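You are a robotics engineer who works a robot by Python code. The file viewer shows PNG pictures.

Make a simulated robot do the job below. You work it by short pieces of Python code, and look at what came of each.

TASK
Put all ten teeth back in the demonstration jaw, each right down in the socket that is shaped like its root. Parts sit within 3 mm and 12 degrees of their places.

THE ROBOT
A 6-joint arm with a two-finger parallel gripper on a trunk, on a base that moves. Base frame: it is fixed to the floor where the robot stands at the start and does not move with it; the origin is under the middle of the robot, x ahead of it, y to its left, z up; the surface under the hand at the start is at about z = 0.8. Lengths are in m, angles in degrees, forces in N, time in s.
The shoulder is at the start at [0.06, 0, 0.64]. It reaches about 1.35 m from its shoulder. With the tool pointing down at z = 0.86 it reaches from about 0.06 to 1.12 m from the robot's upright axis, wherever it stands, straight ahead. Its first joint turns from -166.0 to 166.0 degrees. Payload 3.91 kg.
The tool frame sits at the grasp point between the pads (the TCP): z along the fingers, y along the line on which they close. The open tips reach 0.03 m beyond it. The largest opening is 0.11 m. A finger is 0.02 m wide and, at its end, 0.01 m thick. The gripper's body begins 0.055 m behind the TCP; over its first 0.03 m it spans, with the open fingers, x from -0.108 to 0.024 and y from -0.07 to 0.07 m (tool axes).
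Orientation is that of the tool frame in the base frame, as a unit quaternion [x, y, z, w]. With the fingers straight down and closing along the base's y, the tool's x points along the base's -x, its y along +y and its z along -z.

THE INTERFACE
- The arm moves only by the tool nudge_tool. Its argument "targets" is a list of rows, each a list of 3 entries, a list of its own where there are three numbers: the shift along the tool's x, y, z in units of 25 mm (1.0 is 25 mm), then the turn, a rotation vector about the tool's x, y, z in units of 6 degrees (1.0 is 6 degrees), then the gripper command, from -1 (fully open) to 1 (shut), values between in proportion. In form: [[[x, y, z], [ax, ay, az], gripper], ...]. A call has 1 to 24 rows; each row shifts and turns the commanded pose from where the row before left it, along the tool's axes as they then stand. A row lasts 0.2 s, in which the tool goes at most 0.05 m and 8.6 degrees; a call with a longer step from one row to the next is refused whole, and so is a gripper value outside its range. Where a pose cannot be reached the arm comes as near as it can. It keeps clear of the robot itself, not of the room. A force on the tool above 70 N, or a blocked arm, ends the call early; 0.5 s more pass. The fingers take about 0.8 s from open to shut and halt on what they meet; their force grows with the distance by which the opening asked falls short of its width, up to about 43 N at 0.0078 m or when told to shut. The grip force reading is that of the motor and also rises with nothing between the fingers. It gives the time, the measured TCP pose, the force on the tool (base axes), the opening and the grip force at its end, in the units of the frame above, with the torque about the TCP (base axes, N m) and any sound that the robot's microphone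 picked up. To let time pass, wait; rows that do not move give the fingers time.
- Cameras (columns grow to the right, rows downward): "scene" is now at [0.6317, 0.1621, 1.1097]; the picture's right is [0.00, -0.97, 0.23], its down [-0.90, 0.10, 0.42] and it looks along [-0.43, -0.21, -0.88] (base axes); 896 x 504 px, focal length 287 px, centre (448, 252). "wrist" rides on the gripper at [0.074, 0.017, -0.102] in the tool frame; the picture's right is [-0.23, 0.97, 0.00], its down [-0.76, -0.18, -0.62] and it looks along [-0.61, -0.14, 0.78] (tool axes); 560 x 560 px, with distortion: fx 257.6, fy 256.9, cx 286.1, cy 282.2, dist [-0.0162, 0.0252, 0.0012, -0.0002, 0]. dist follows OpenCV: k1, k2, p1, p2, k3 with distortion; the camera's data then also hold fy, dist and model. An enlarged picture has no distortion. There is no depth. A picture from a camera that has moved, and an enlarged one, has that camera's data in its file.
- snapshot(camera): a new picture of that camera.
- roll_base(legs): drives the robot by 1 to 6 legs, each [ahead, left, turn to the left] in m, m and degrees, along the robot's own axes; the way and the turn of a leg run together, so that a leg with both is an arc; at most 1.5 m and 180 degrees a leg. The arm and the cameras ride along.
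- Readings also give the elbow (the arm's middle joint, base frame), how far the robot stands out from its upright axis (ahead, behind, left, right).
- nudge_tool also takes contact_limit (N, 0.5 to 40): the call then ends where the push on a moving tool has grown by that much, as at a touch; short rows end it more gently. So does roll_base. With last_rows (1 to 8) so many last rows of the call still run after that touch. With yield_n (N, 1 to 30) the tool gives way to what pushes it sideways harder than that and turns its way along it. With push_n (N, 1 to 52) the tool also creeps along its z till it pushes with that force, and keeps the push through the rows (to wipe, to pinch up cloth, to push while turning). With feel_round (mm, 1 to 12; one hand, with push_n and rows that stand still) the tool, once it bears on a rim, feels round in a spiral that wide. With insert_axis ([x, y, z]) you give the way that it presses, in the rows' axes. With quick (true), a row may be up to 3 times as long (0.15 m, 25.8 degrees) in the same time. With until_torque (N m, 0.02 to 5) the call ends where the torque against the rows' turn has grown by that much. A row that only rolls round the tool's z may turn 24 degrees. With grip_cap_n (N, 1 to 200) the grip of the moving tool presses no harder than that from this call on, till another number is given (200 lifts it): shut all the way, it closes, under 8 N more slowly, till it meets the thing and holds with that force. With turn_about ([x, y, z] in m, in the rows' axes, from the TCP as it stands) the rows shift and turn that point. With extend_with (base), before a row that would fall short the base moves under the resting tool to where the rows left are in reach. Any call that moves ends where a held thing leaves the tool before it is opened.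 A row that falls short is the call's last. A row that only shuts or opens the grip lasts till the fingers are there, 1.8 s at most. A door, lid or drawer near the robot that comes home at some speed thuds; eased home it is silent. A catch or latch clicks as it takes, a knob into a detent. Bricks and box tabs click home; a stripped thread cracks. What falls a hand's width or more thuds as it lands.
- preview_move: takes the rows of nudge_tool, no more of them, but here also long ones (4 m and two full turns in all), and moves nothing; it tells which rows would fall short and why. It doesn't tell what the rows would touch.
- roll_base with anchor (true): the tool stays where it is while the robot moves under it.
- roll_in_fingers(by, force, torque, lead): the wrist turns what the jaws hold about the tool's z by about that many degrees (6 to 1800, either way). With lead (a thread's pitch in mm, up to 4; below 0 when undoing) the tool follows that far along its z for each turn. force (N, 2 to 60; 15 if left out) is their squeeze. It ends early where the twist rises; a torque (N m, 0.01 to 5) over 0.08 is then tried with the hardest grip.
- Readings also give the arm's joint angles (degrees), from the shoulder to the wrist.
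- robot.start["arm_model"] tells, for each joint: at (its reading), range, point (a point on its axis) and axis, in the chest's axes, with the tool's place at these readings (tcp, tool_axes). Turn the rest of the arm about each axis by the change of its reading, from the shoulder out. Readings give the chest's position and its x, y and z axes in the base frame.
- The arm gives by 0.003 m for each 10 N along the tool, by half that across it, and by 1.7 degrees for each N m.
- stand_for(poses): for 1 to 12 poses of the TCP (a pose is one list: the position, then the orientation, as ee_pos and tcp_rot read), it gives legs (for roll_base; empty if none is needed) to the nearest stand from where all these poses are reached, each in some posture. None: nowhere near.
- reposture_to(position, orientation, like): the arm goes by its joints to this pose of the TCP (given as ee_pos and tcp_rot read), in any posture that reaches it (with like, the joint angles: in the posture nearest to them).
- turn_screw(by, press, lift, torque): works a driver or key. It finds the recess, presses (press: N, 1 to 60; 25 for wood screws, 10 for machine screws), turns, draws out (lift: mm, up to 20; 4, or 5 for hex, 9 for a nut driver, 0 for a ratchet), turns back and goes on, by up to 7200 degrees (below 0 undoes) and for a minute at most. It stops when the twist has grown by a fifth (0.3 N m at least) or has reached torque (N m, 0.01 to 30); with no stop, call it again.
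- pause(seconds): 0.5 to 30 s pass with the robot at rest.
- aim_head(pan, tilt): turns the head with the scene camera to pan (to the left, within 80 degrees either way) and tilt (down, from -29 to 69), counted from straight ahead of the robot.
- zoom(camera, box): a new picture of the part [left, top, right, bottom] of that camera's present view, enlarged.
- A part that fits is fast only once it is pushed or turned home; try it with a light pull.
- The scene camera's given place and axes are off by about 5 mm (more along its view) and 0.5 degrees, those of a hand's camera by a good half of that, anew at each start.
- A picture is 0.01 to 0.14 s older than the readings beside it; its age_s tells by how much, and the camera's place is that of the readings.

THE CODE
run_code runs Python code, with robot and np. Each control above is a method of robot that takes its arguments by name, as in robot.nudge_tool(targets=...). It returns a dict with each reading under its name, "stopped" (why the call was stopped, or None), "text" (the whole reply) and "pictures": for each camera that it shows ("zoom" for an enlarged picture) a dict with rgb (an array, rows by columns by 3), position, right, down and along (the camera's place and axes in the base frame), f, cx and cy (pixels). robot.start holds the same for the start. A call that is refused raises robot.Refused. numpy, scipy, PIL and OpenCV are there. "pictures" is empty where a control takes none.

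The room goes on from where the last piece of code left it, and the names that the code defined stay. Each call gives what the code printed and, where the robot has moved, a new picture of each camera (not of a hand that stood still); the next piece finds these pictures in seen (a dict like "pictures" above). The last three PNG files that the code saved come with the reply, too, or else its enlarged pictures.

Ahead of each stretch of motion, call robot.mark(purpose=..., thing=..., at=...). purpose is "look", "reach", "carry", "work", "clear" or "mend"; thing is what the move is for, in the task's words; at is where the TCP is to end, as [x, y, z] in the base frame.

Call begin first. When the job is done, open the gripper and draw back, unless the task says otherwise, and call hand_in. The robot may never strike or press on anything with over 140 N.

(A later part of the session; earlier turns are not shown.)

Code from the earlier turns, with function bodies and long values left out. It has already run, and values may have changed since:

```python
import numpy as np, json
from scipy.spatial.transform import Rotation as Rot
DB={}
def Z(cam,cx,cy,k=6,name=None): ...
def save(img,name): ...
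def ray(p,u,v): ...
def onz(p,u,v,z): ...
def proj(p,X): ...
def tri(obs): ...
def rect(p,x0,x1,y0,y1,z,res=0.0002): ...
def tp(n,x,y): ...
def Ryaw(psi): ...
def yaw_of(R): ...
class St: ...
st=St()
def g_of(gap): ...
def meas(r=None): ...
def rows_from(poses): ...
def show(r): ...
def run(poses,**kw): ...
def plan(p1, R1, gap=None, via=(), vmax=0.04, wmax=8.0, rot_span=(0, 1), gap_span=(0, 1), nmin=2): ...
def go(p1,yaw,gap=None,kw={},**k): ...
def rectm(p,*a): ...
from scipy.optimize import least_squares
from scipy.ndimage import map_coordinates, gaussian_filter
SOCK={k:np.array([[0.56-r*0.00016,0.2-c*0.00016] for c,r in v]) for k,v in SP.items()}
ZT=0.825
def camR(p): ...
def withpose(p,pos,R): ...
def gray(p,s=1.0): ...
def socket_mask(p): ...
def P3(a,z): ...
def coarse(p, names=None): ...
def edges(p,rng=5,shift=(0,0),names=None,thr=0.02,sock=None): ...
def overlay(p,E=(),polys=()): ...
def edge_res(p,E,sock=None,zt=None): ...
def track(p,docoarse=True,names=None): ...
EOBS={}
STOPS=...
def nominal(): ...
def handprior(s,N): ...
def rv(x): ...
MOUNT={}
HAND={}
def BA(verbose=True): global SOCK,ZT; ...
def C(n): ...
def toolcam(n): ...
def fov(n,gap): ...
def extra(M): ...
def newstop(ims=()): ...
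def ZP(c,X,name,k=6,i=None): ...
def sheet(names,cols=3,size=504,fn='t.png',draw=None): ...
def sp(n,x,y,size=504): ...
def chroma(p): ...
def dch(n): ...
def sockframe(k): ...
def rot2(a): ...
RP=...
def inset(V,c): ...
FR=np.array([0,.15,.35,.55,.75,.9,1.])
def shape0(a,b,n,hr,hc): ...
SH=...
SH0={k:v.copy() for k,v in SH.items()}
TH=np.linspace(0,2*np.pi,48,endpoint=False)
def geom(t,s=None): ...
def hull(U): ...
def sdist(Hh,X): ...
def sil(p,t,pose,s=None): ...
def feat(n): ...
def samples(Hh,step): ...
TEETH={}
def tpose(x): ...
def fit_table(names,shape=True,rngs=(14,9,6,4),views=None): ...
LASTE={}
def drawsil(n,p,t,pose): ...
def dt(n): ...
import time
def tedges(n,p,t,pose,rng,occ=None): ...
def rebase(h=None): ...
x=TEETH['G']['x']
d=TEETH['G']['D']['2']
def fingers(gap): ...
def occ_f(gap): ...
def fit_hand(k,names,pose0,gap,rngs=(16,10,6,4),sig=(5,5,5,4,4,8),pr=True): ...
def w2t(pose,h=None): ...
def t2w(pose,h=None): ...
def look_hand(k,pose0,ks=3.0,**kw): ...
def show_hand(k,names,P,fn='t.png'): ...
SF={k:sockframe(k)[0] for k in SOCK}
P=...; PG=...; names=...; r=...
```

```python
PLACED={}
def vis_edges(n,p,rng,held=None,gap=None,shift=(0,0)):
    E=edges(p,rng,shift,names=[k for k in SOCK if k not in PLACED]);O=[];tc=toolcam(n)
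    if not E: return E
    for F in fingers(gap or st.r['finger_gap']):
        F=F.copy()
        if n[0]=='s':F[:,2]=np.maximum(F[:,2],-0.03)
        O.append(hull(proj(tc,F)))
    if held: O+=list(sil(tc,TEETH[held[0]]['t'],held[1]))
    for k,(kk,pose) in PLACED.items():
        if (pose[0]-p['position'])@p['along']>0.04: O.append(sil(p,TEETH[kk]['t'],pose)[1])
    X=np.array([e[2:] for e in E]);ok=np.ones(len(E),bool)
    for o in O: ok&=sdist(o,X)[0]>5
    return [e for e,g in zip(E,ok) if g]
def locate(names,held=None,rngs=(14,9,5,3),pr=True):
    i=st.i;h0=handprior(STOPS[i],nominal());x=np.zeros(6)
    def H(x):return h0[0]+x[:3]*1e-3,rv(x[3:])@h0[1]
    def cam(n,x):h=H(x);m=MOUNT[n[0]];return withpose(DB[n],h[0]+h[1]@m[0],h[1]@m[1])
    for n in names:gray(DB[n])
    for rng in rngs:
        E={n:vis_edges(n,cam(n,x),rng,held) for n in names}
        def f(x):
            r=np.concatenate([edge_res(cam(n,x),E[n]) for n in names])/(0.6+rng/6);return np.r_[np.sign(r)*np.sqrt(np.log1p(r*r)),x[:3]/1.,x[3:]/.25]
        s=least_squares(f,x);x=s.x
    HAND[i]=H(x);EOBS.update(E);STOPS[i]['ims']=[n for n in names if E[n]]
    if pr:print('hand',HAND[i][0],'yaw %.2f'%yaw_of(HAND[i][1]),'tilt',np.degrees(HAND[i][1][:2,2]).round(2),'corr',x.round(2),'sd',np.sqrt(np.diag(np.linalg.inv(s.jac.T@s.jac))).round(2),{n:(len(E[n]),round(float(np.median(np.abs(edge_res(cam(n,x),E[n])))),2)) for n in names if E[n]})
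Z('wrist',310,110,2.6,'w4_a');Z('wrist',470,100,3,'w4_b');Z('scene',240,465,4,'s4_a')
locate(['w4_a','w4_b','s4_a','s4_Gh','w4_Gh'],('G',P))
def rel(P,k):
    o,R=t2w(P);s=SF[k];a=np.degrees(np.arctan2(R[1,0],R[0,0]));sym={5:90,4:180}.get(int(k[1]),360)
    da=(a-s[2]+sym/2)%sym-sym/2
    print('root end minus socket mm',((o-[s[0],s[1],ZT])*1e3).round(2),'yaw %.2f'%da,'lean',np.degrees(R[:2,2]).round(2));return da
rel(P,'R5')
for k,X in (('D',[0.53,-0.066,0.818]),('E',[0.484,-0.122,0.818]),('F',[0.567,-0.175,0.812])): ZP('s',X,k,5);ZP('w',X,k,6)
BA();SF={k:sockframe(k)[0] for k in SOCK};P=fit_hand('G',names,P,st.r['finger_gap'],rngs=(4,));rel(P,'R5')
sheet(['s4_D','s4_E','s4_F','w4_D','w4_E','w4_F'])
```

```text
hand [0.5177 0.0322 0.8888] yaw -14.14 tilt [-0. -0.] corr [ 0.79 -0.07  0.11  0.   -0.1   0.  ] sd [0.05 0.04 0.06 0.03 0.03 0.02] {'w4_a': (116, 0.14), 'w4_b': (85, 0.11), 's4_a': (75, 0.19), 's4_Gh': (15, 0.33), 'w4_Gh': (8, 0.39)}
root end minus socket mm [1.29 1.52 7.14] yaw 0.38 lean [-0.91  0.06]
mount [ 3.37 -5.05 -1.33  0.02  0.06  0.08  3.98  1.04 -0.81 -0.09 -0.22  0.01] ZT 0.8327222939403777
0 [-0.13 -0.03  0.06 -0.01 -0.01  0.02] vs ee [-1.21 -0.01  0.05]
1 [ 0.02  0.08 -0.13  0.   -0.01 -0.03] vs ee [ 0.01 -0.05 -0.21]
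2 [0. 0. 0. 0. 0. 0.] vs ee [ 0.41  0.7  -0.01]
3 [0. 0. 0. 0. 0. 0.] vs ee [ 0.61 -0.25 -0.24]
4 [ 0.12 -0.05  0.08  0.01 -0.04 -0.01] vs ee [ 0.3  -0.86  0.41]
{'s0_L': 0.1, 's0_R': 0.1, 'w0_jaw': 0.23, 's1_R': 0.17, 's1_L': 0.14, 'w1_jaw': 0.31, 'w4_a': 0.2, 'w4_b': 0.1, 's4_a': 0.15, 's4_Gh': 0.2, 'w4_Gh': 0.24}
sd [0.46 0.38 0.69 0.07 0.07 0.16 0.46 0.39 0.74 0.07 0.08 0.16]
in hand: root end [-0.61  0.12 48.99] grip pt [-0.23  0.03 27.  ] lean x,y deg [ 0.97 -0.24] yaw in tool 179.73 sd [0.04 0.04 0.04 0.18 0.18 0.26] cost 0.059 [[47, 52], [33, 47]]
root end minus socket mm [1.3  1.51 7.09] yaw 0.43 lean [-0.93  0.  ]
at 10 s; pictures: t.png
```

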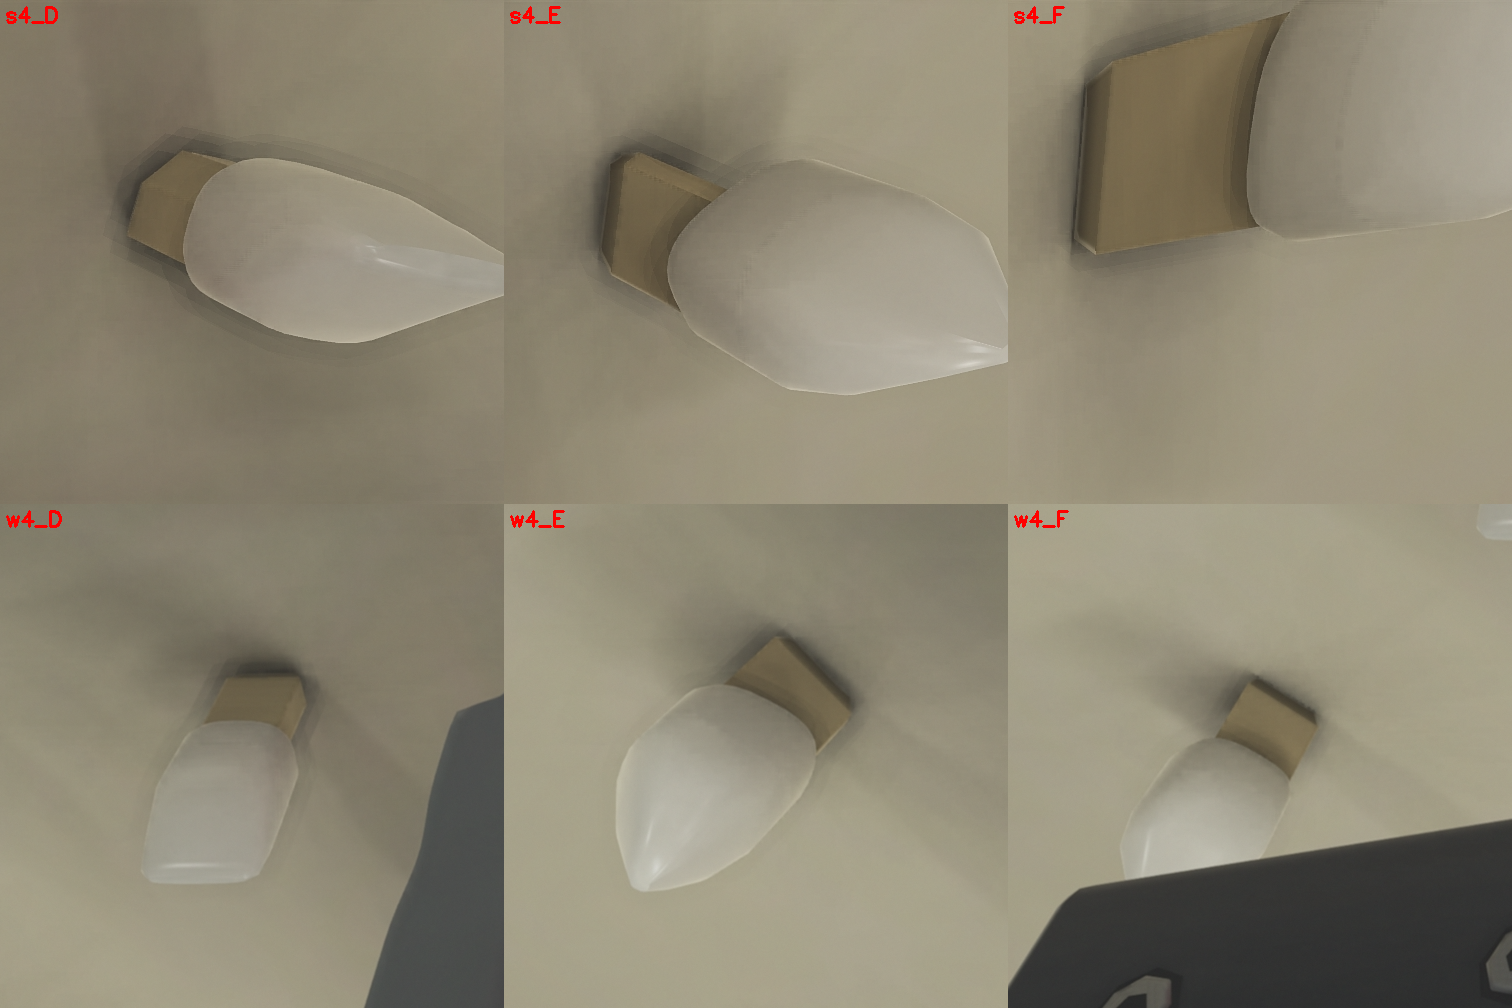

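```python
def hand_for(P,k,h,lean=1.0):
    o,R=t2w(P);s=SF[k];a=np.degrees(np.arctan2(R[1,0],R[0,0]));sym={5:90,4:180}.get(int(k[1]),360)
    da=(a-s[2]+sym/2)%sym-sym/2
    Rt=Rot.from_euler('z',a-da,degrees=True).as_matrix();Rh=Rt@P[1].T
    return np.array([s[0],s[1],ZT+h])-Rh@P[0],Rh
rebase();q,Q=hand_for(P,'R5',0.002)
r=go(q,Q,vmax=0.004,nmin=3)
def jaw_zooms():
    i=st.i;names=[]
    for c in 'sw':
        p=C('%s%d_full'%(c,i));H,W=p['rgb'].shape[:2];U={}
        for k,s in SF.items():
            X=np.array([s[0],s[1],ZT])
            if k in PLACED or (X-p['position'])@p['along']<0.03:continue
            u=proj(p,X)[0]
            if 5<u[0]<W-5 and 5<u[1]<(H-5 if c=='s' else 335):U[k]=u
        j=0;kz=3.
        while U:
            w,h=W/kz*.8,H/kz*.7;best=max(U.values(),key=lambda a:sum((abs(b[0]-a[0])<w/2)&(abs(b[1]-a[1])<h/2) for b in U.values()))
            G=[k for k,b in U.items() if abs(b[0]-best[0])<w/2 and abs(b[1]-best[1])<h/2];m=np.mean([U[k] for k in G],0)
            n='%s%d_j%d'%(c,i,j);Z('scene' if c=='s' else 'wrist',m[0],m[1],kz,n);names.append(n);j+=1
            for k in G:del U[k]
    return names
def check(k,sk,P,rngs=(6,4)):
    newstop();P,names=look_hand(k,P,rngs=rngs);locate(jaw_zooms()+names,(k,P));rel(P,sk);show_hand(k,names,P);return P
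P=check('G','R5',P)
```

```text
t 11.2 pos [0.516  0.0313 0.8832] yaw -14.70 tilt [-0.87 -0.47] err mm [-0.5  0.6 -0.5] F [-0.9, -1.2, -0.1] T [0.0, -0.02, 0.03] gap 0.0306 gf 18.5 stop None
in hand: root end [-0.62  0.14 48.98] grip pt [-0.25  0.04 26.99] lean x,y deg [ 0.98 -0.26] yaw in tool 179.82 sd [0.04 0.04 0.04 0.17 0.17 0.26] cost 0.059 [[47, 55], [33, 50]]
hand [0.5163 0.0308 0.8832] yaw -14.63 tilt [-0.73 -0.4 ] corr [ 0.39 -0.18 -0.24 -0.02 -0.05  0.03] sd [0.03 0.03 0.04 0.02 0.03 0.01] {'s5_j0': (59, 0.08), 's5_j1': (19, 0.07), 's5_j2': (12, 0.06), 'w5_j0': (104, 0.08), 'w5_j1': (63, 0.16), 'w5_j2': (62, 0.08), 'w5_j3': (77, 0.09), 's5_Gh': (12, 0.05), 'w5_Gh': (8, 0.21)}
root end minus socket mm [ 0.08 -0.24  1.52] yaw -0.14 lean [-0.29  0.39]
at 11 s; pictures: scene, wrist, t.png
```

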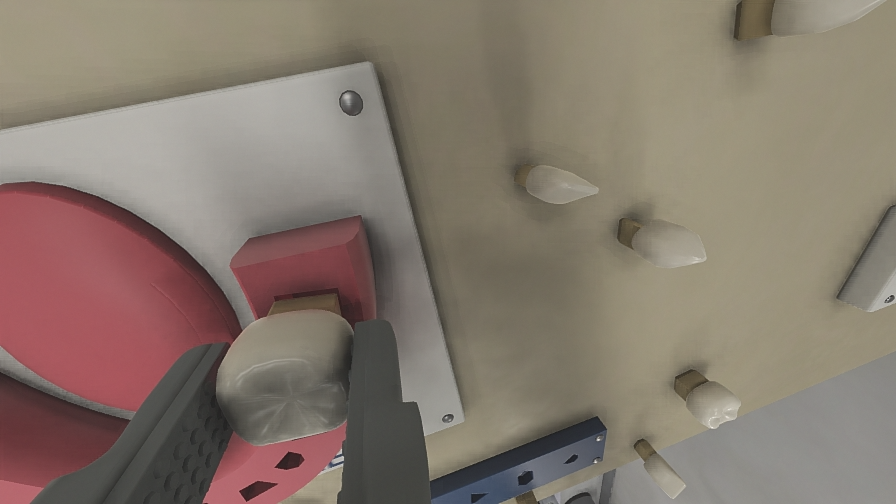

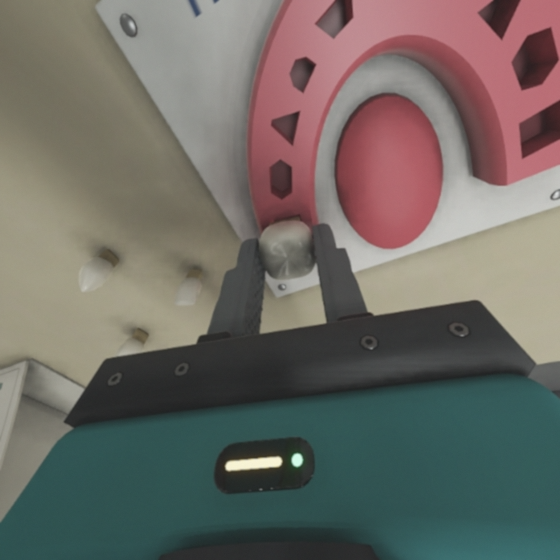

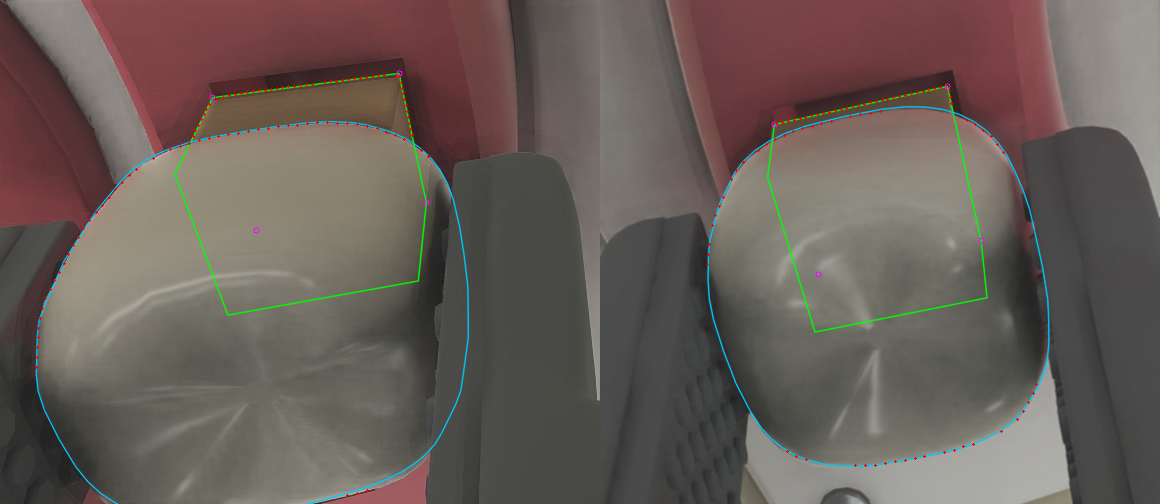

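```python
rebase();q,Q=hand_for(P,'R5',-0.0175)
r=go(q,st.R,vmax=0.0025,kw=dict(contact_limit=7))
P=check('G','R5',P)
```

```text
t 14.1 pos [0.5157 0.0305 0.868 ] yaw -14.70 tilt [-0.76 -0.48] err mm [-0.8 -0.2  3.8] F [0.8, -0.1, 1.7] T [-0.04, -0.06, 0.02] gap 0.0306 gf 18.7 stop stopped in row 11: the force on the tool changed by as much as was asked; the commanded pose now lies on the row's line, as far along as the tool got
t: 14.1
ee_pos: [0.5157, 0.0305, 0.868]
tcp_rot: [0.128, 0.992, -0.005, -0.006]
force: [0.8, -0.1, 1.7]
wrist_torque: [-0.04, -0.06, 0.02]
finger_gap: 0.0306
grasp_force: 18.7
joint angles: [-4.1, -11.1, 0.0, 122.5, -0.4, 69.2, 18.9]
elbow: [-0.0054, -0.0051, 1.2311]
joints allow a turn about the tool's z of: [150.0, -190.0]
robot x, y, heading: [0.0, 0.0011, 0.1]
stands out: [0.632, 0.305, 0.305, 0.305]
chest position: [0.0609, -0.0009, 0.6387]
chest axes: [[1.0, 0.0, -0.002], [0.0, 1.0, 0.0], [0.002, 0.0, 1.0]]
head pan, tilt: [-13.4, 25.6]
stopped in row 11: the force on the tool changed by as much as was asked; the commanded pose now lies on the row's line, as far along as the tool got
in hand: root end [-0.43 -0.58 48.8 ] grip pt [-0.24  0.03 26.81] lean x,y deg [0.49 1.57] yaw in tool -177.37 sd [0.1  0.08 0.12 1.35 0.43 0.89] cost 0.059 [[0, 22], [6, 28]]
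hand [0.5159 0.0309 0.8675] yaw -14.65 tilt [-0.79 -0.4 ] corr [0.15 0.25 0.17 0.05 0.06 0.01] sd [0.1  0.11 0.1  0.17 0.15 0.04] {'s6_j0': (43, 0.13), 'w6_j0': (98, 0.07), 'w6_j1': (54, 0.06), 'w6_Gh': (14, 0.16)}
root end minus socket mm [ -0.72  -0.77 -14.  ] yaw -2.96 lean [0.71 2.04]
at 14 s; pictures: scene, wrist, t.png
```

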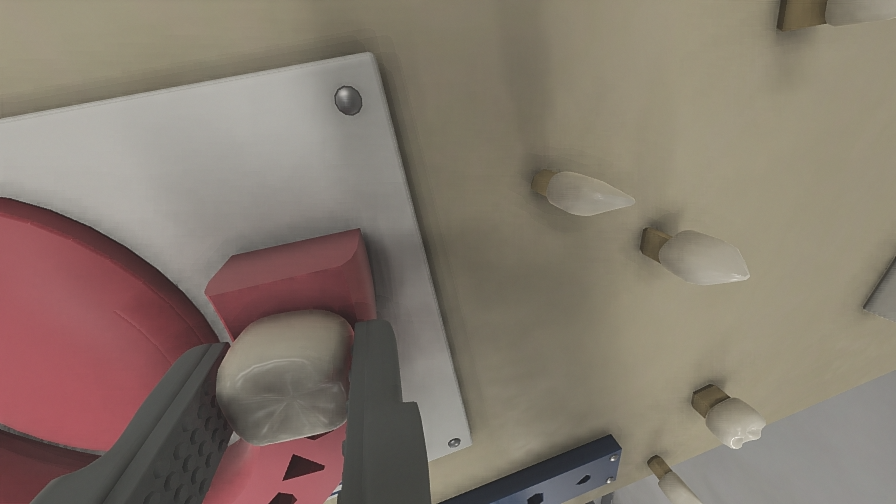

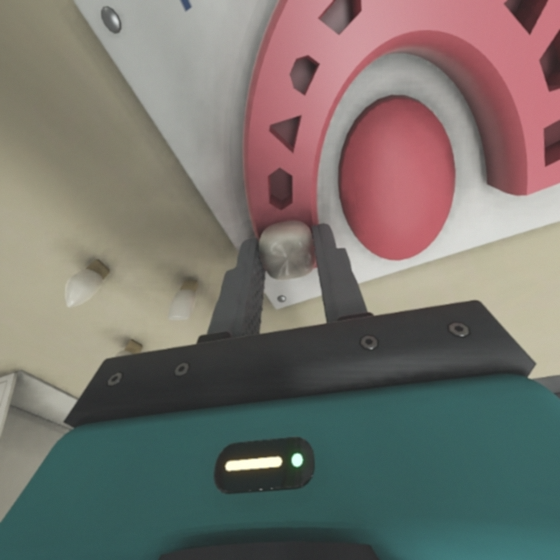

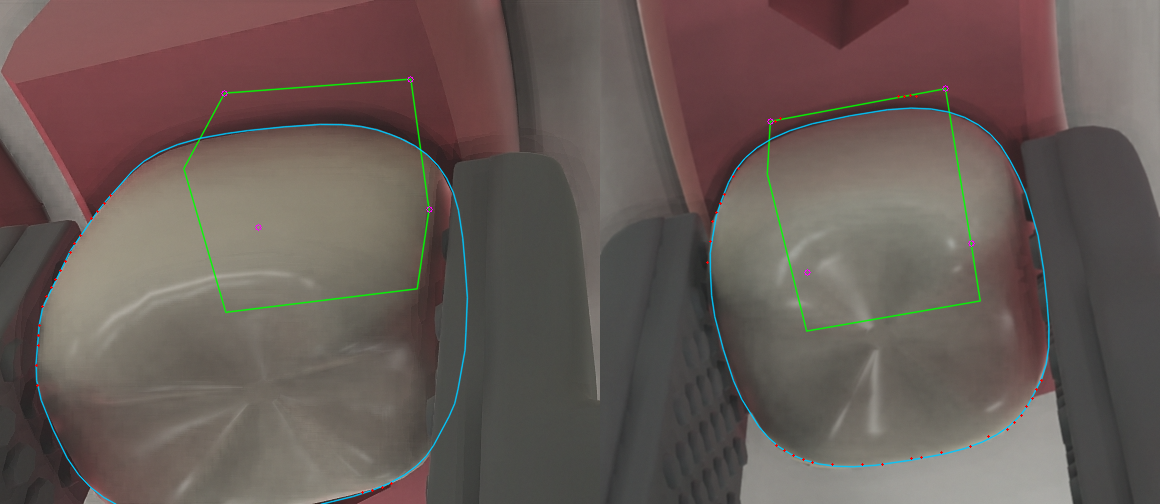

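```python
rebase();robot.mark(purpose='work',thing='tooth (square root)',at=st.p.tolist())
r=run([(st.p,st.R,0.0)]*4,push_n=14);print(r['text'])
PG=(np.array([-0.62,0.14,48.98])*1e-3,PG[1])
newstop();locate(jaw_zooms(),('G',PG))
n=ZP('s',t2w(PG)[0]+[0,0,.016],'Gh',3)
a=DB['s6_Gh']['rgb'];b=DB[n]['rgb'];save(np.vstack([a,b]),'t.png')
```

```text
t 15.1 pos [0.5157 0.0306 0.8678] yaw -14.70 tilt [-0.63 -0.38] err mm [-0.2 -0.3  0.3] F [-1.0, -0.8, 13.3] T [0.01, -0.02, 0.03] gap 0.0306 gf 18.0 stop None
t: 15.1
ee_pos: [0.5157, 0.0306, 0.8678]
tcp_rot: [0.128, 0.992, -0.004, -0.005]
force: [-1.0, -0.8, 13.3]
mean force: [0.24, -1.25, 9.97]
wrist_torque: [0.01, -0.02, 0.03]
finger_gap: 0.0306
grasp_force: 18.0
joint angles: [-4.1, -11.0, 0.0, 122.5, -0.4, 69.1, 18.9]
elbow: [-0.0073, -0.0035, 1.2334]
joints allow a turn about the tool's z of: [150.0, -190.0]
robot x, y, heading: [0.0, 0.0011, 0.1]
stands out: [0.632, 0.305, 0.305, 0.305]
chest position: [0.0605, -0.0009, 0.6387]
chest axes: [[1.0, 0.0, -0.0014], [0.0, 1.0, 0.0001], [0.0014, -0.0001, 1.0]]
head pan, tilt: [-13.4, 25.6]
hand [0.5159 0.031  0.8674] yaw -14.65 tilt [-0.68 -0.34] corr [0.09 0.21 0.14 0.06 0.02 0.01] sd [0.1  0.11 0.11 0.17 0.16 0.04] {'s7_j0': (46, 0.11), 'w7_j0': (99, 0.09), 'w7_j1': (55, 0.07)}
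at 15 s; pictures: scene, wrist, t.png
```

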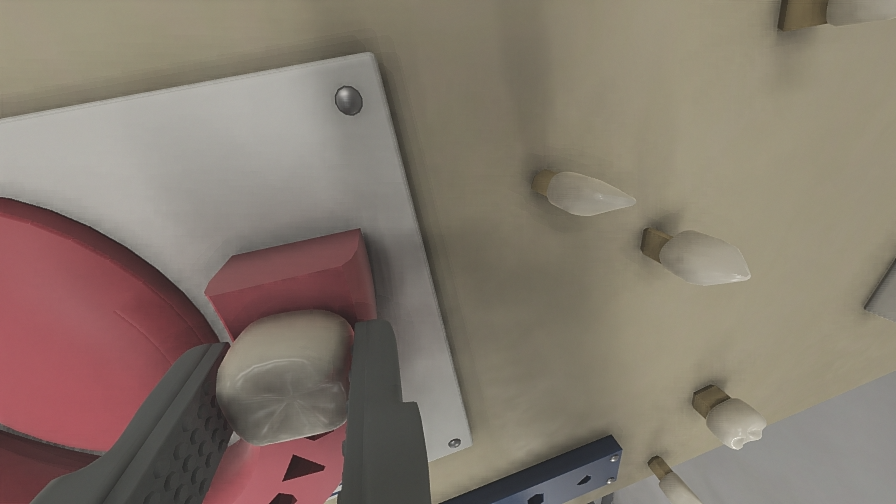

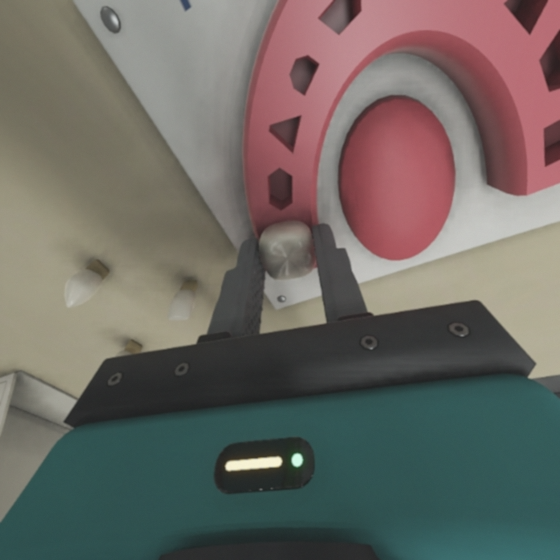

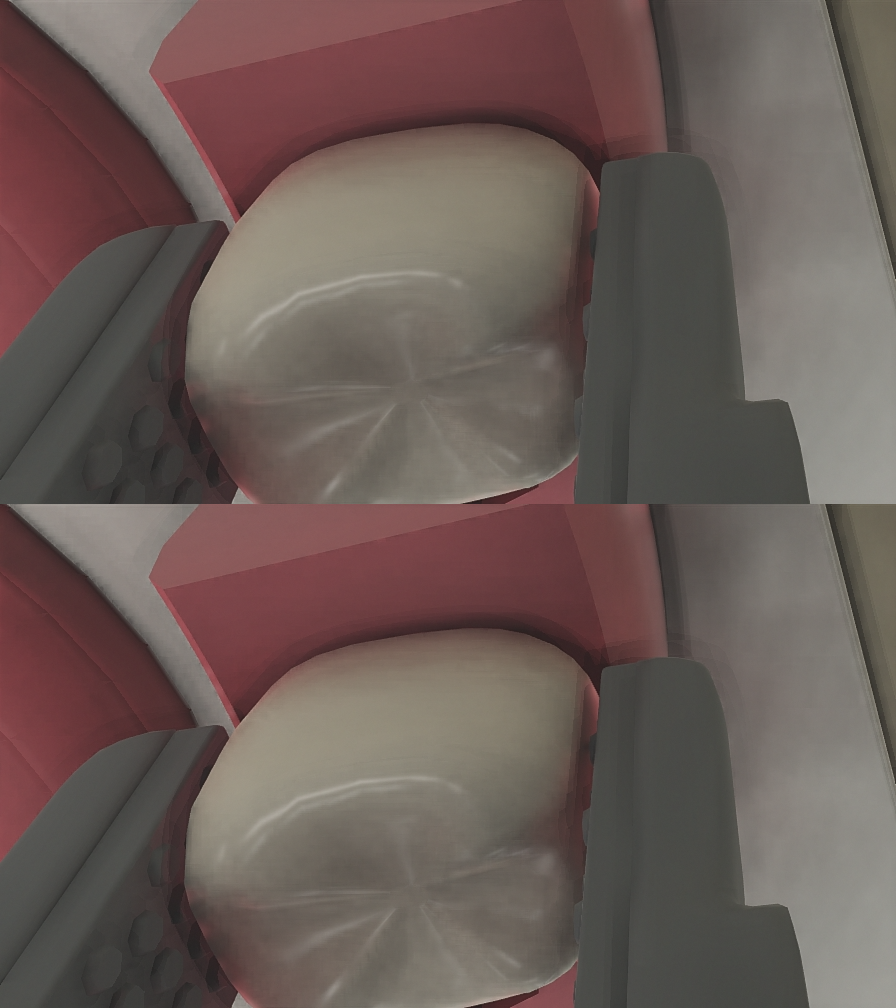

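```python
for k,X in (('D',[0.53,-0.066,0.82]),('E',[0.484,-0.122,0.82]),('F',[0.567,-0.175,0.815])): ZP('s',X,k,4);ZP('w',X,k,6)
ZP('s',[0.225,-0.155,0.82],'I',5)
def o0(n,x,y): return n,x%400+248,y%400+52
def T(*ob): 
    X,e=tri([(C(n),u,v) for n,u,v in ob]);print(X,np.round(np.array(e)*1e3,1));return X
def az(d): return np.degrees(np.arctan2(d[1],d[0]))
print('D');a=T(o0('s1_D',960,112),sp('w4_D',255,876));b=T(o0('s1_D',1100,158),sp('w4_D',145,878));print((a+b)/2,az(b-a),np.linalg.norm(b-a))
print('C');a=T(o0('s1_C',530,287),o0('s0_C',976,270));b=T(o0('s1_C',640,306),o0('s0_C',1043,302));print((a+b)/2,az(b-a),np.linalg.norm(b-a))
print('I');a=T(sp('s2_I',884,825),sp('w2_I',1218,900));b=T(sp('s2_I',840,955),sp('w2_I',1060,648));print((a+b)/2,az(b-a),np.linalg.norm(b-a))
print('E');a=T(o0('s0_E',712,648),sp('w4_E',642,886))
print('F');a=T(o0('s0_F',1150,621),('w0_teeth',88,268))
print('A');a=onz(C('s0_A'),90+248,268+52,0.842);b=onz(C('s0_A'),172+248,363+52,0.842);print((a+b)/2,az(b-a),np.linalg.norm(b-a))
print('B');a=onz(C('s1_B'),203+248,85+52,0.801);b=onz(C('s1_B'),294+248,105+52,0.801);print((a+b)/2,az(b-a),np.linalg.norm(b-a))
print('J');a=onz(C('s2_J'),*sp('s2_J',200,1072)[1:],0.802);b=onz(C('s2_J'),*sp('s2_J',323,1066)[1:],0.802);print((a+b)/2,az(b-a),np.linalg.norm(b-a))
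sheet(['s7_D','s7_E','s7_F','w7_D','w7_E','w7_F','s7_I','s3_I','s2_C'])
```

```text
D
[ 0.5357 -0.0637  0.8381] [0.1 0.1]
[ 0.5289 -0.0765  0.8388] [0. 0.]
[ 0.5323 -0.0701  0.8385] -118.10043284296165 0.014480512948929044
C
[0.3615 0.0885 0.8382] [0. 0.]
[0.3521 0.0772 0.8382] [0. 0.]
[0.3568 0.0829 0.8382] -129.80165701293618 0.014709145117444346
I
[ 0.2313 -0.1621  0.8423] [0.3 0.3]
[ 0.2136 -0.152   0.8411] [0.2 0.2]
[ 0.2224 -0.157   0.8417] 150.19185648846698 0.020442882756533304
E
[ 0.4848 -0.1231  0.8438] [0.1 0.1]
F
[ 0.5657 -0.1832  0.8422] [0.1 0.1]
A
[0.3834 0.2935 0.842 ] -163.94097958984545 0.019770026232227983
B
[0.3506 0.1258 0.801 ] -133.61294097866417 0.013407113688198254
J
[ 0.2401 -0.0334  0.802 ] -132.75239248136597 0.014105371773018559
at 15 s; pictures: t.png
```

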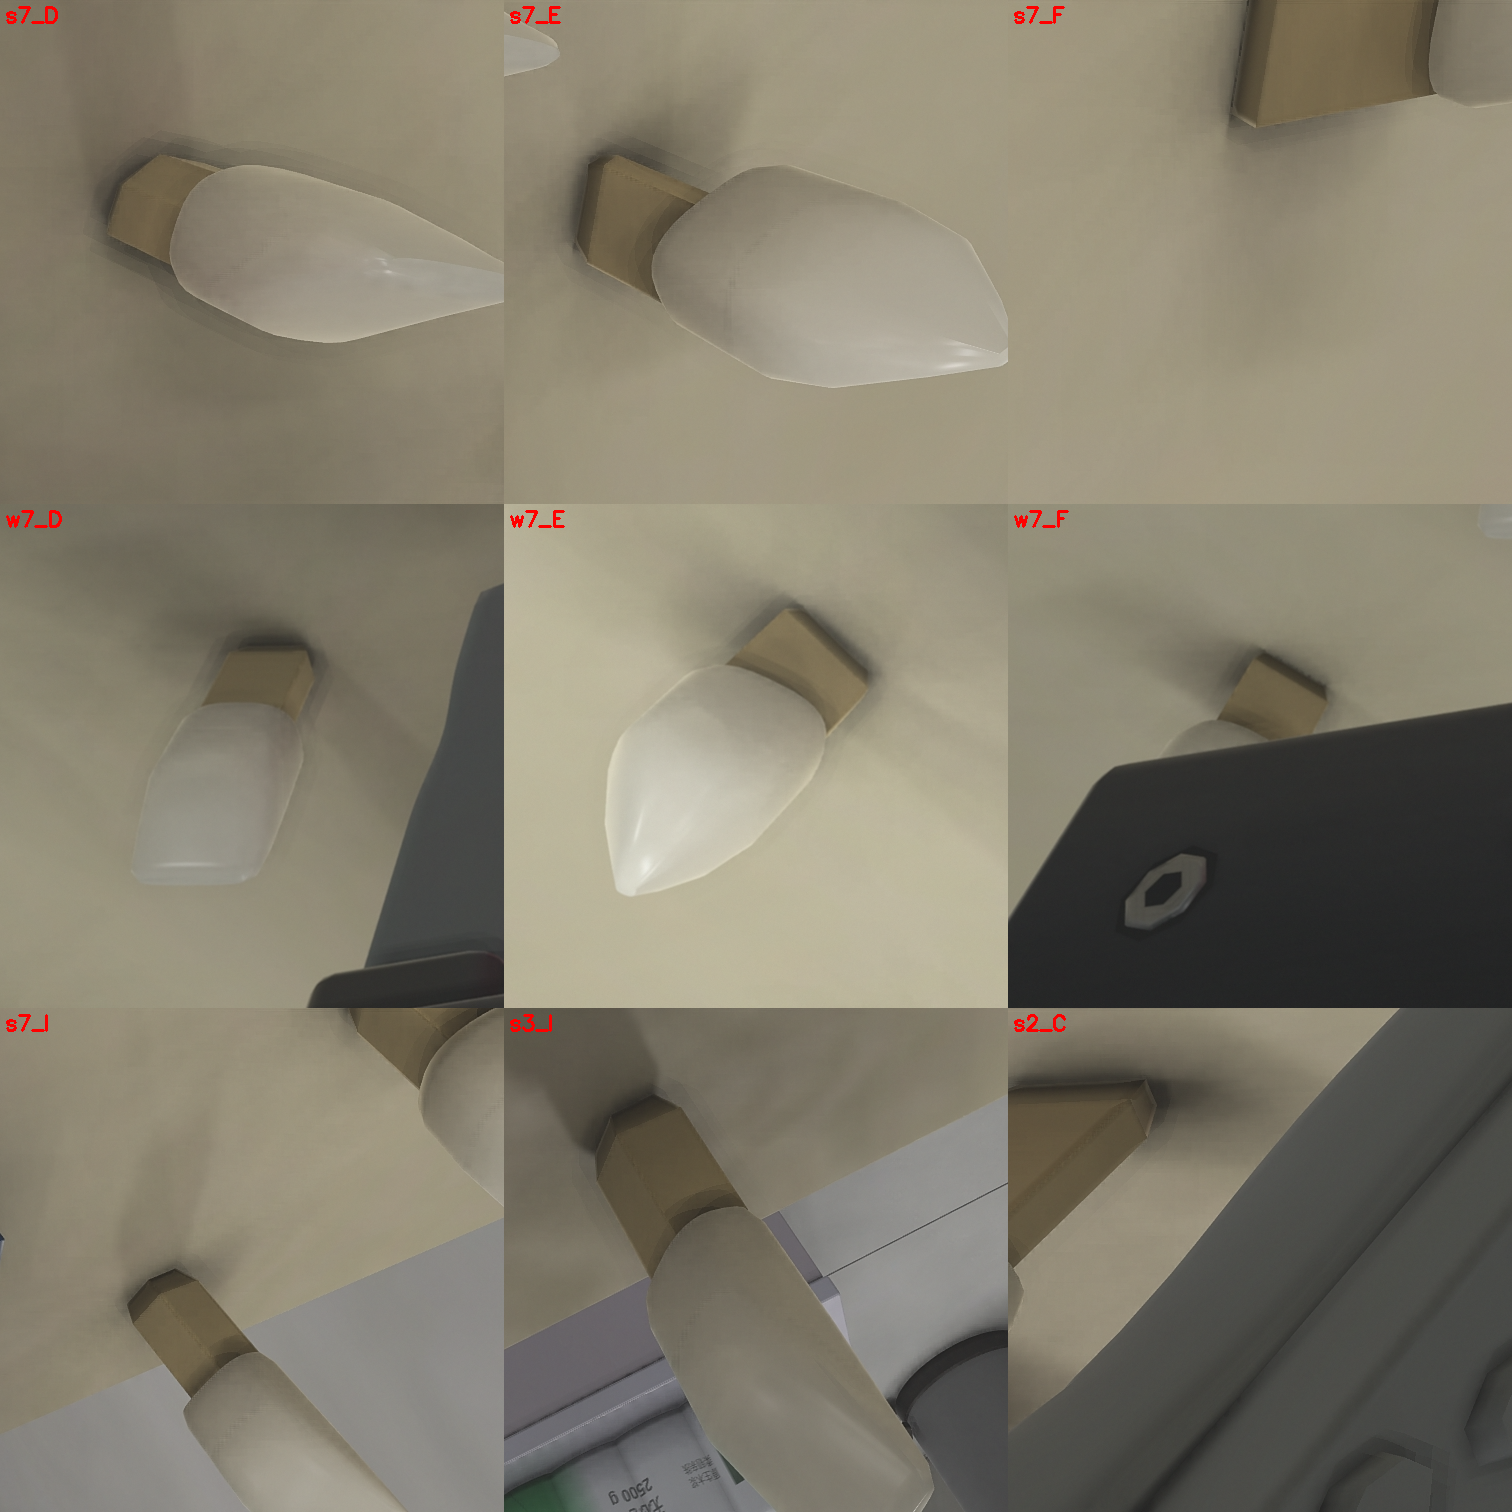

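```python
ZTAB=0.8004
SH[2]=shape0([6.5,7.5,7.8,7.8,7.8,7.5,7.2],[5.5,6.3,6.3,5.,3.5,2,.8],3.,14,24.5);SH[1]=shape0([9,10,10.5,10.5,10.5,10.4,10.2],[5.5,6.3,6.3,5.,3.5,2,.8],3.,14,27.5)
for t in (1,2,3,4): SH[t][:3]=[.55,1.5,1.5];SH0[t]=SH[t].copy()
TEETH['D']=dict(t=2,x=[0.5323,-0.0701,-118,ZTAB],views=['s0_D','s1_D','s4_D','w4_D','s7_D','w7_D'])
TEETH['C']=dict(t=2,x=[0.3568,0.0829,50.2,ZTAB],views=['s0_C','s1_C','w1_C'])
TEETH['I']=dict(t=1,x=[0.2224,-0.157,150.2,ZTAB],views=['s1_I','s2_I','w2_I','s3_I','s7_I'])
TEETH['A']=dict(t=1,x=[0.3834,0.2935,16,ZTAB],views=['s0_A'])
t0=time.time();fit_table(['D','C'],rngs=(14,8,5,3));fit_table(['I','A'],rngs=(14,8,5,3));print(time.time()-t0)
sheet(sum([TEETH[k]['views'] for k in 'DCIA'],[]),cols=4,size=500,draw=dt)
```

```text
D [   0.5297   -0.0687 -116.3291    0.8003] {'0': [0.0, -0.0, -0.0], '1': [0.0, -0.0, 0.0], '4': [-0.0, -0.0, 0.0], '7': [-0.0, 0.0, -0.1]} cost 0.079 n 401
C [ 0.3592  0.0808 49.1734  0.8006] {'0': [0.0, 0.1, -0.0], '1': [0.0, -0.1, 0.1], '4': [-0.0, 0.0, -0.0], '7': [0.0, -0.0, -0.0]} cost 0.079 n 401
[ 0.47  1.38  1.72 13.95 24.59  3.51  1.71] [6.9 8.1 8.4 8.5 8.5 8.1 7.5] [5.3 5.8 4.9 3.7 2.9 2.4 2.1]
I [  0.2239  -0.1547 146.2194   0.801 ] {'0': [0.0, -0.0, -0.0], '1': [0.1, 0.1, -0.2], '2': [0.1, -0.0, -0.0], '3': [-0.0, -0.2, 0.2], '7': [-0.2, 0.1, 0.3]} cost 0.138 n 437
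A [ 0.383   0.2912 14.4184  0.8002] {'0': [0.0, -0.0, -0.1], '1': [-0.0, 0.0, 0.0], '2': [-0.0, -0.0, 0.0], '3': [-0.0, -0.0, 0.0], '7': [-0.0, -0.0, 0.0]} cost 0.138 n 437
[ 0.52  0.54  1.78 13.36 26.87  4.47 -0.  ] [ 8.9 10.2 10.6 10.9 10.9 10.8 10.8] [5.1 5.4 4.8 3.9 3.6 3.9 4.8]
63.41853332519531
at 15 s; pictures: t.png
```

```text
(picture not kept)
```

```python
def geom(t,s=None):
    s=SH[t] if s is None else s;c,hch,ich,hr,hc,n,n2=s[:7];a=s[7:14];b=s[14:21];yo=s[21:28]
    V=inset(RP[t],c)
    root=np.r_[P3(V*0.7+0.3*V.mean(0),hch),P3(V,hch),P3(V,hr)];cr=[]
    for i in range(len(FR)):
        e=2/max(1.5,n+n2*FR[i]);cx=np.sign(np.cos(TH))*np.abs(np.cos(TH))**e;sy=np.sign(np.sin(TH))*np.abs(np.sin(TH))**e
        cr.append(np.c_[a[i]*cx,yo[i]+b[i]*sy,np.full(len(TH),hr+hc*FR[i])])
    return root*1e-3,np.concatenate(cr)*1e-3
def fit_table(names,shape=True,rngs=(14,9,6,4),views=None):
    t=TEETH[names[0]]['t'];V=[(k,n) for k in names for n in (views or TEETH[k]['views'])];sid=lambda n:n[1:].split('_')[0]
    keys=sorted({(k,sid(n)) for k,n in V});Dl={q:np.zeros(3) for q in keys}
    for rng in rngs:
        E={}
        for k,n in V: o,R=tpose(TEETH[k]['x']);E[n]=tedges(n,C(n),t,(o+Dl[(k,sid(n))],R),rng)
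        cams={n:C(n) for _,n in V};x0={k:np.array(TEETH[k]['x']) for k in names}
        def un(x):
            P={k:x0[k]+x[4*j:4*j+4]*[1e-3,1e-3,1,1e-3] for j,k in enumerate(names)};o=4*len(names)
            D={q:x[o+3*j:o+3*j+3]*1e-3 for j,q in enumerate(keys)};o+=3*len(keys)
            return P,D,(SH[t]+x[o:] if shape else SH[t])
        def f(x):
            P,D,s=un(x);r=[];root,crown=geom(t,s)
            for k,n in V:
                o,R=tpose(P[k]);o=o+D[(k,sid(n))];mm=np.linalg.norm(o-cams[n]['position'])/cams[n]['f']*1e3
                for G,X in zip((root,crown),E[n]):
                    if len(X): r.append(sdist(hull(proj(cams[n],G@R.T+o)),X)[0]*mm/(0.1+mm))
            r=np.concatenate(r);r=np.sign(r)*np.sqrt(np.log1p(r*r))
            pr=[np.array([(P[k][3]-ZTAB)/0.0003 for k in names]),np.concatenate(list(D.values()))/0.0004]
            if shape: d=s-SH0[t];pr+=[d/np.r_[.3,.1,.5,.7,3,.5,.7,[1.5]*7,[1.]*7,[1. if t<4 else .01]*7],np.diff(d[7:14],2)/.6,np.diff(d[14:21],2)/.6,np.diff(d[21:28],2)/.4]
            return np.concatenate([r]+pr)
        s=least_squares(f,np.zeros(4*len(names)+3*len(keys)+(28 if shape else 0)),x_scale=1.,max_nfev=20)
        P,Dl,sh=un(s.x);SH[t]=sh.copy()
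        for k in names:TEETH[k]['x']=P[k];TEETH[k]['D']={i:Dl[(kk,i)] for kk,i in keys if kk==k}
    LASTE.update(E)
    for k in names:print(k,TEETH[k]['x'],{i:(d*1e3).round(1).tolist() for i,d in TEETH[k]['D'].items()},'cost %.3f n %d'%(s.cost/len(s.fun),len(s.fun)))
    if shape:print(SH[t][:7].round(2),SH[t][7:14].round(1),SH[t][14:21].round(1),SH[t][21:].round(1))
ZTAB=0.8
SH[5]=np.r_[SH[5][:6],0,SH[5][7:21],[0]*7];SH[5][1]=1.5;SH[5][3]+=0.6
SH[2]=np.r_[.5,1.5,1,14.3,24.5,3,0.3,[6.9,8.1,8.4,8.5,8.5,8.1,7.5],[5.3,6.3,6.5,5.2,3.4,2,.8],[0,0,0,.6,1.4,2.1,2.6]]
SH[1]=np.r_[.5,1.5,1,14.3,27,3,0.3,[8.9,10.2,10.6,10.9,10.9,10.8,10.3],[5.3,6.3,6.5,5.2,3.4,2,.8],[0,0,0,.6,1.4,2.1,2.6]]
SH[3]=np.r_[.5,1.5,1,14.3,30,2.6,-0.3,[8.5,10,10.5,10.5,9,4.5,1],[7.5,8.5,8.7,7.3,4.8,2.5,.8],[-.5,-.5,-.5,-.2,.3,.7,1]]
SH[4]=np.r_[.5,1.5,1,14.3,21,2.9,0,[12,14,14.5,14.5,14,13,10.5],[8.5,10,10.5,10.5,10,9,7],[0]*7]
SH0={t:v.copy() for t,v in SH.items()}
for k in TEETH: TEETH[k]['x'][3]=ZTAB
fit_table(['D','C'],rngs=(12,8,5,3));fit_table(['I','A'],rngs=(12,8,5,3))
sheet(sum([TEETH[k]['views'] for k in 'DCIA'],[]),cols=4,size=500,draw=dt)
```

```text
D [   0.5297   -0.0687 -116.579     0.8   ] {'0': [0.0, -0.1, 0.0], '1': [0.0, 0.0, -0.1], '4': [-0.0, 0.0, 0.1], '7': [-0.0, 0.0, 0.0]} cost 0.072 n 703
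C [ 0.3588  0.081  48.7189  0.8   ] {'0': [-0.0, -0.0, -0.0], '1': [0.0, 0.0, -0.0]} cost 0.072 n 703
[ 0.49  1.52  1.   13.78 24.75  2.88 -0.36] [6.6 8.1 8.3 8.5 8.6 8.3 7.6] [5.1 6.4 6.3 6.  4.  2.4 1.3] [-0.1 -0.2 -0.3 -0.1  1.1  2.   2.6]
I [  0.224   -0.1547 146.5745   0.8001] {'1': [0.1, 0.2, -0.3], '2': [-0.1, -0.1, -0.1], '3': [0.2, -0.3, 0.3], '7': [-0.2, 0.2, 0.2]} cost 0.063 n 603
A [ 0.3833  0.291  15.649   0.7999] {'0': [-0.0, -0.0, -0.2]} cost 0.063 n 603
[ 0.52  1.49  1.   14.51 27.26  2.82 -0.2 ] [ 9.4 10.4 10.7 11.  11.  10.9 10.6] [5.5 6.3 6.4 5.5 3.6 2.2 1.1] [ 0.1 -0.1 -0.2  0.3  1.4  2.5  3.1]
at 15 s; pictures: t.png
```

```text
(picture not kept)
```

```python
TEETH['E']=dict(t=3,x=[0.4845,-0.1225,-65,ZTAB],views=['s0_E','s1_E','s4_E','w4_E','s7_E','w7_E'])
fit_table(['E'],rngs=(14,8,5,3))
DB['w0_F']=DB['w0_teeth']
res={}
for y in (-52,73,190.5):
    TEETH['F']=dict(t=3,x=[0.5657-0.001*np.cos(np.radians(y+90)),-0.1832-0.001*np.sin(np.radians(y+90)),y,ZTAB],views=['s0_F','s4_F','w4_F','w0_F'])
    fit_table(['F'],shape=False,rngs=(14,8,5,3));res[y]=[dt(n) for n in ['s0_F','s4_F','w4_F']];TEETH['F%d'%y]=dict(TEETH['F'])
crop=lambda im:im[(im.shape[0]-500)//2:(im.shape[0]+500)//2,(im.shape[1]-500)//2:(im.shape[1]+500)//2]
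save(np.vstack([np.hstack([crop(i) for i in v]) for v in res.values()]),'f.png')
TEETH['B']=dict(t=4,x=[0.3463,0.130,46.4,ZTAB],views=['s0_B','s1_B']);TEETH['J']=dict(t=4,x=[0.2357,-0.0293,47.3,ZTAB],views=['s2_J'])
fit_table(['B','J'],rngs=(14,8,5,3))
sheet(sum([TEETH[k]['views'] for k in 'EBJ'],[]),cols=3,size=500,draw=dt)
```

```text
E [  0.4828  -0.1234 -67.0825   0.799 ] {'0': [0.2, 0.2, -0.3], '1': [0.1, -0.0, -0.2], '4': [-0.1, -0.1, -0.5], '7': [-0.2, -0.1, -0.7]} cost 0.134 n 549
[ 0.53  1.34  1.   16.64 28.52  2.69 -0.04] [ 9.3 10.1 10.3 10.   7.8  3.7  1.2] [8.3 9.  9.2 7.8 5.  2.8 1.3] [-0.6 -0.9 -1.  -0.2  0.9  1.5  1.9]
F [  0.5659  -0.1816 -47.8842   0.8006] {'0': [-0.2, 0.0, 0.2], '4': [0.2, -0.0, 0.9]} cost 0.182 n 83
F [ 0.5656 -0.18   73.8459  0.7999] {'0': [0.2, -0.2, 0.3], '4': [-0.2, 0.2, -0.5]} cost 0.200 n 64
F [  0.5655  -0.1788 187.1111   0.7995] {'0': [0.1, 0.2, -0.7], '4': [-0.1, -0.2, -0.3]} cost 0.195 n 214
B [ 0.3472  0.1296 45.0755  0.8001] {'0': [0.0, 0.1, 0.0], '1': [-0.0, -0.1, 0.1]} cost 0.061 n 356
J [ 0.234  -0.0283 48.9989  0.7998] {'2': [0.0, 0.0, -0.3]} cost 0.061 n 356
[ 0.6   1.49  1.   14.47 20.8   2.82 -0.2 ] [11.8 13.  13.3 13.5 13.  11.8  8.5] [ 8.8 10.7 11.1 11.2 10.7  9.8  8.4] [ 0. -0.  0.  0. -0. -0.  0.]
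at 15 s; pictures: f.png, t.png
```

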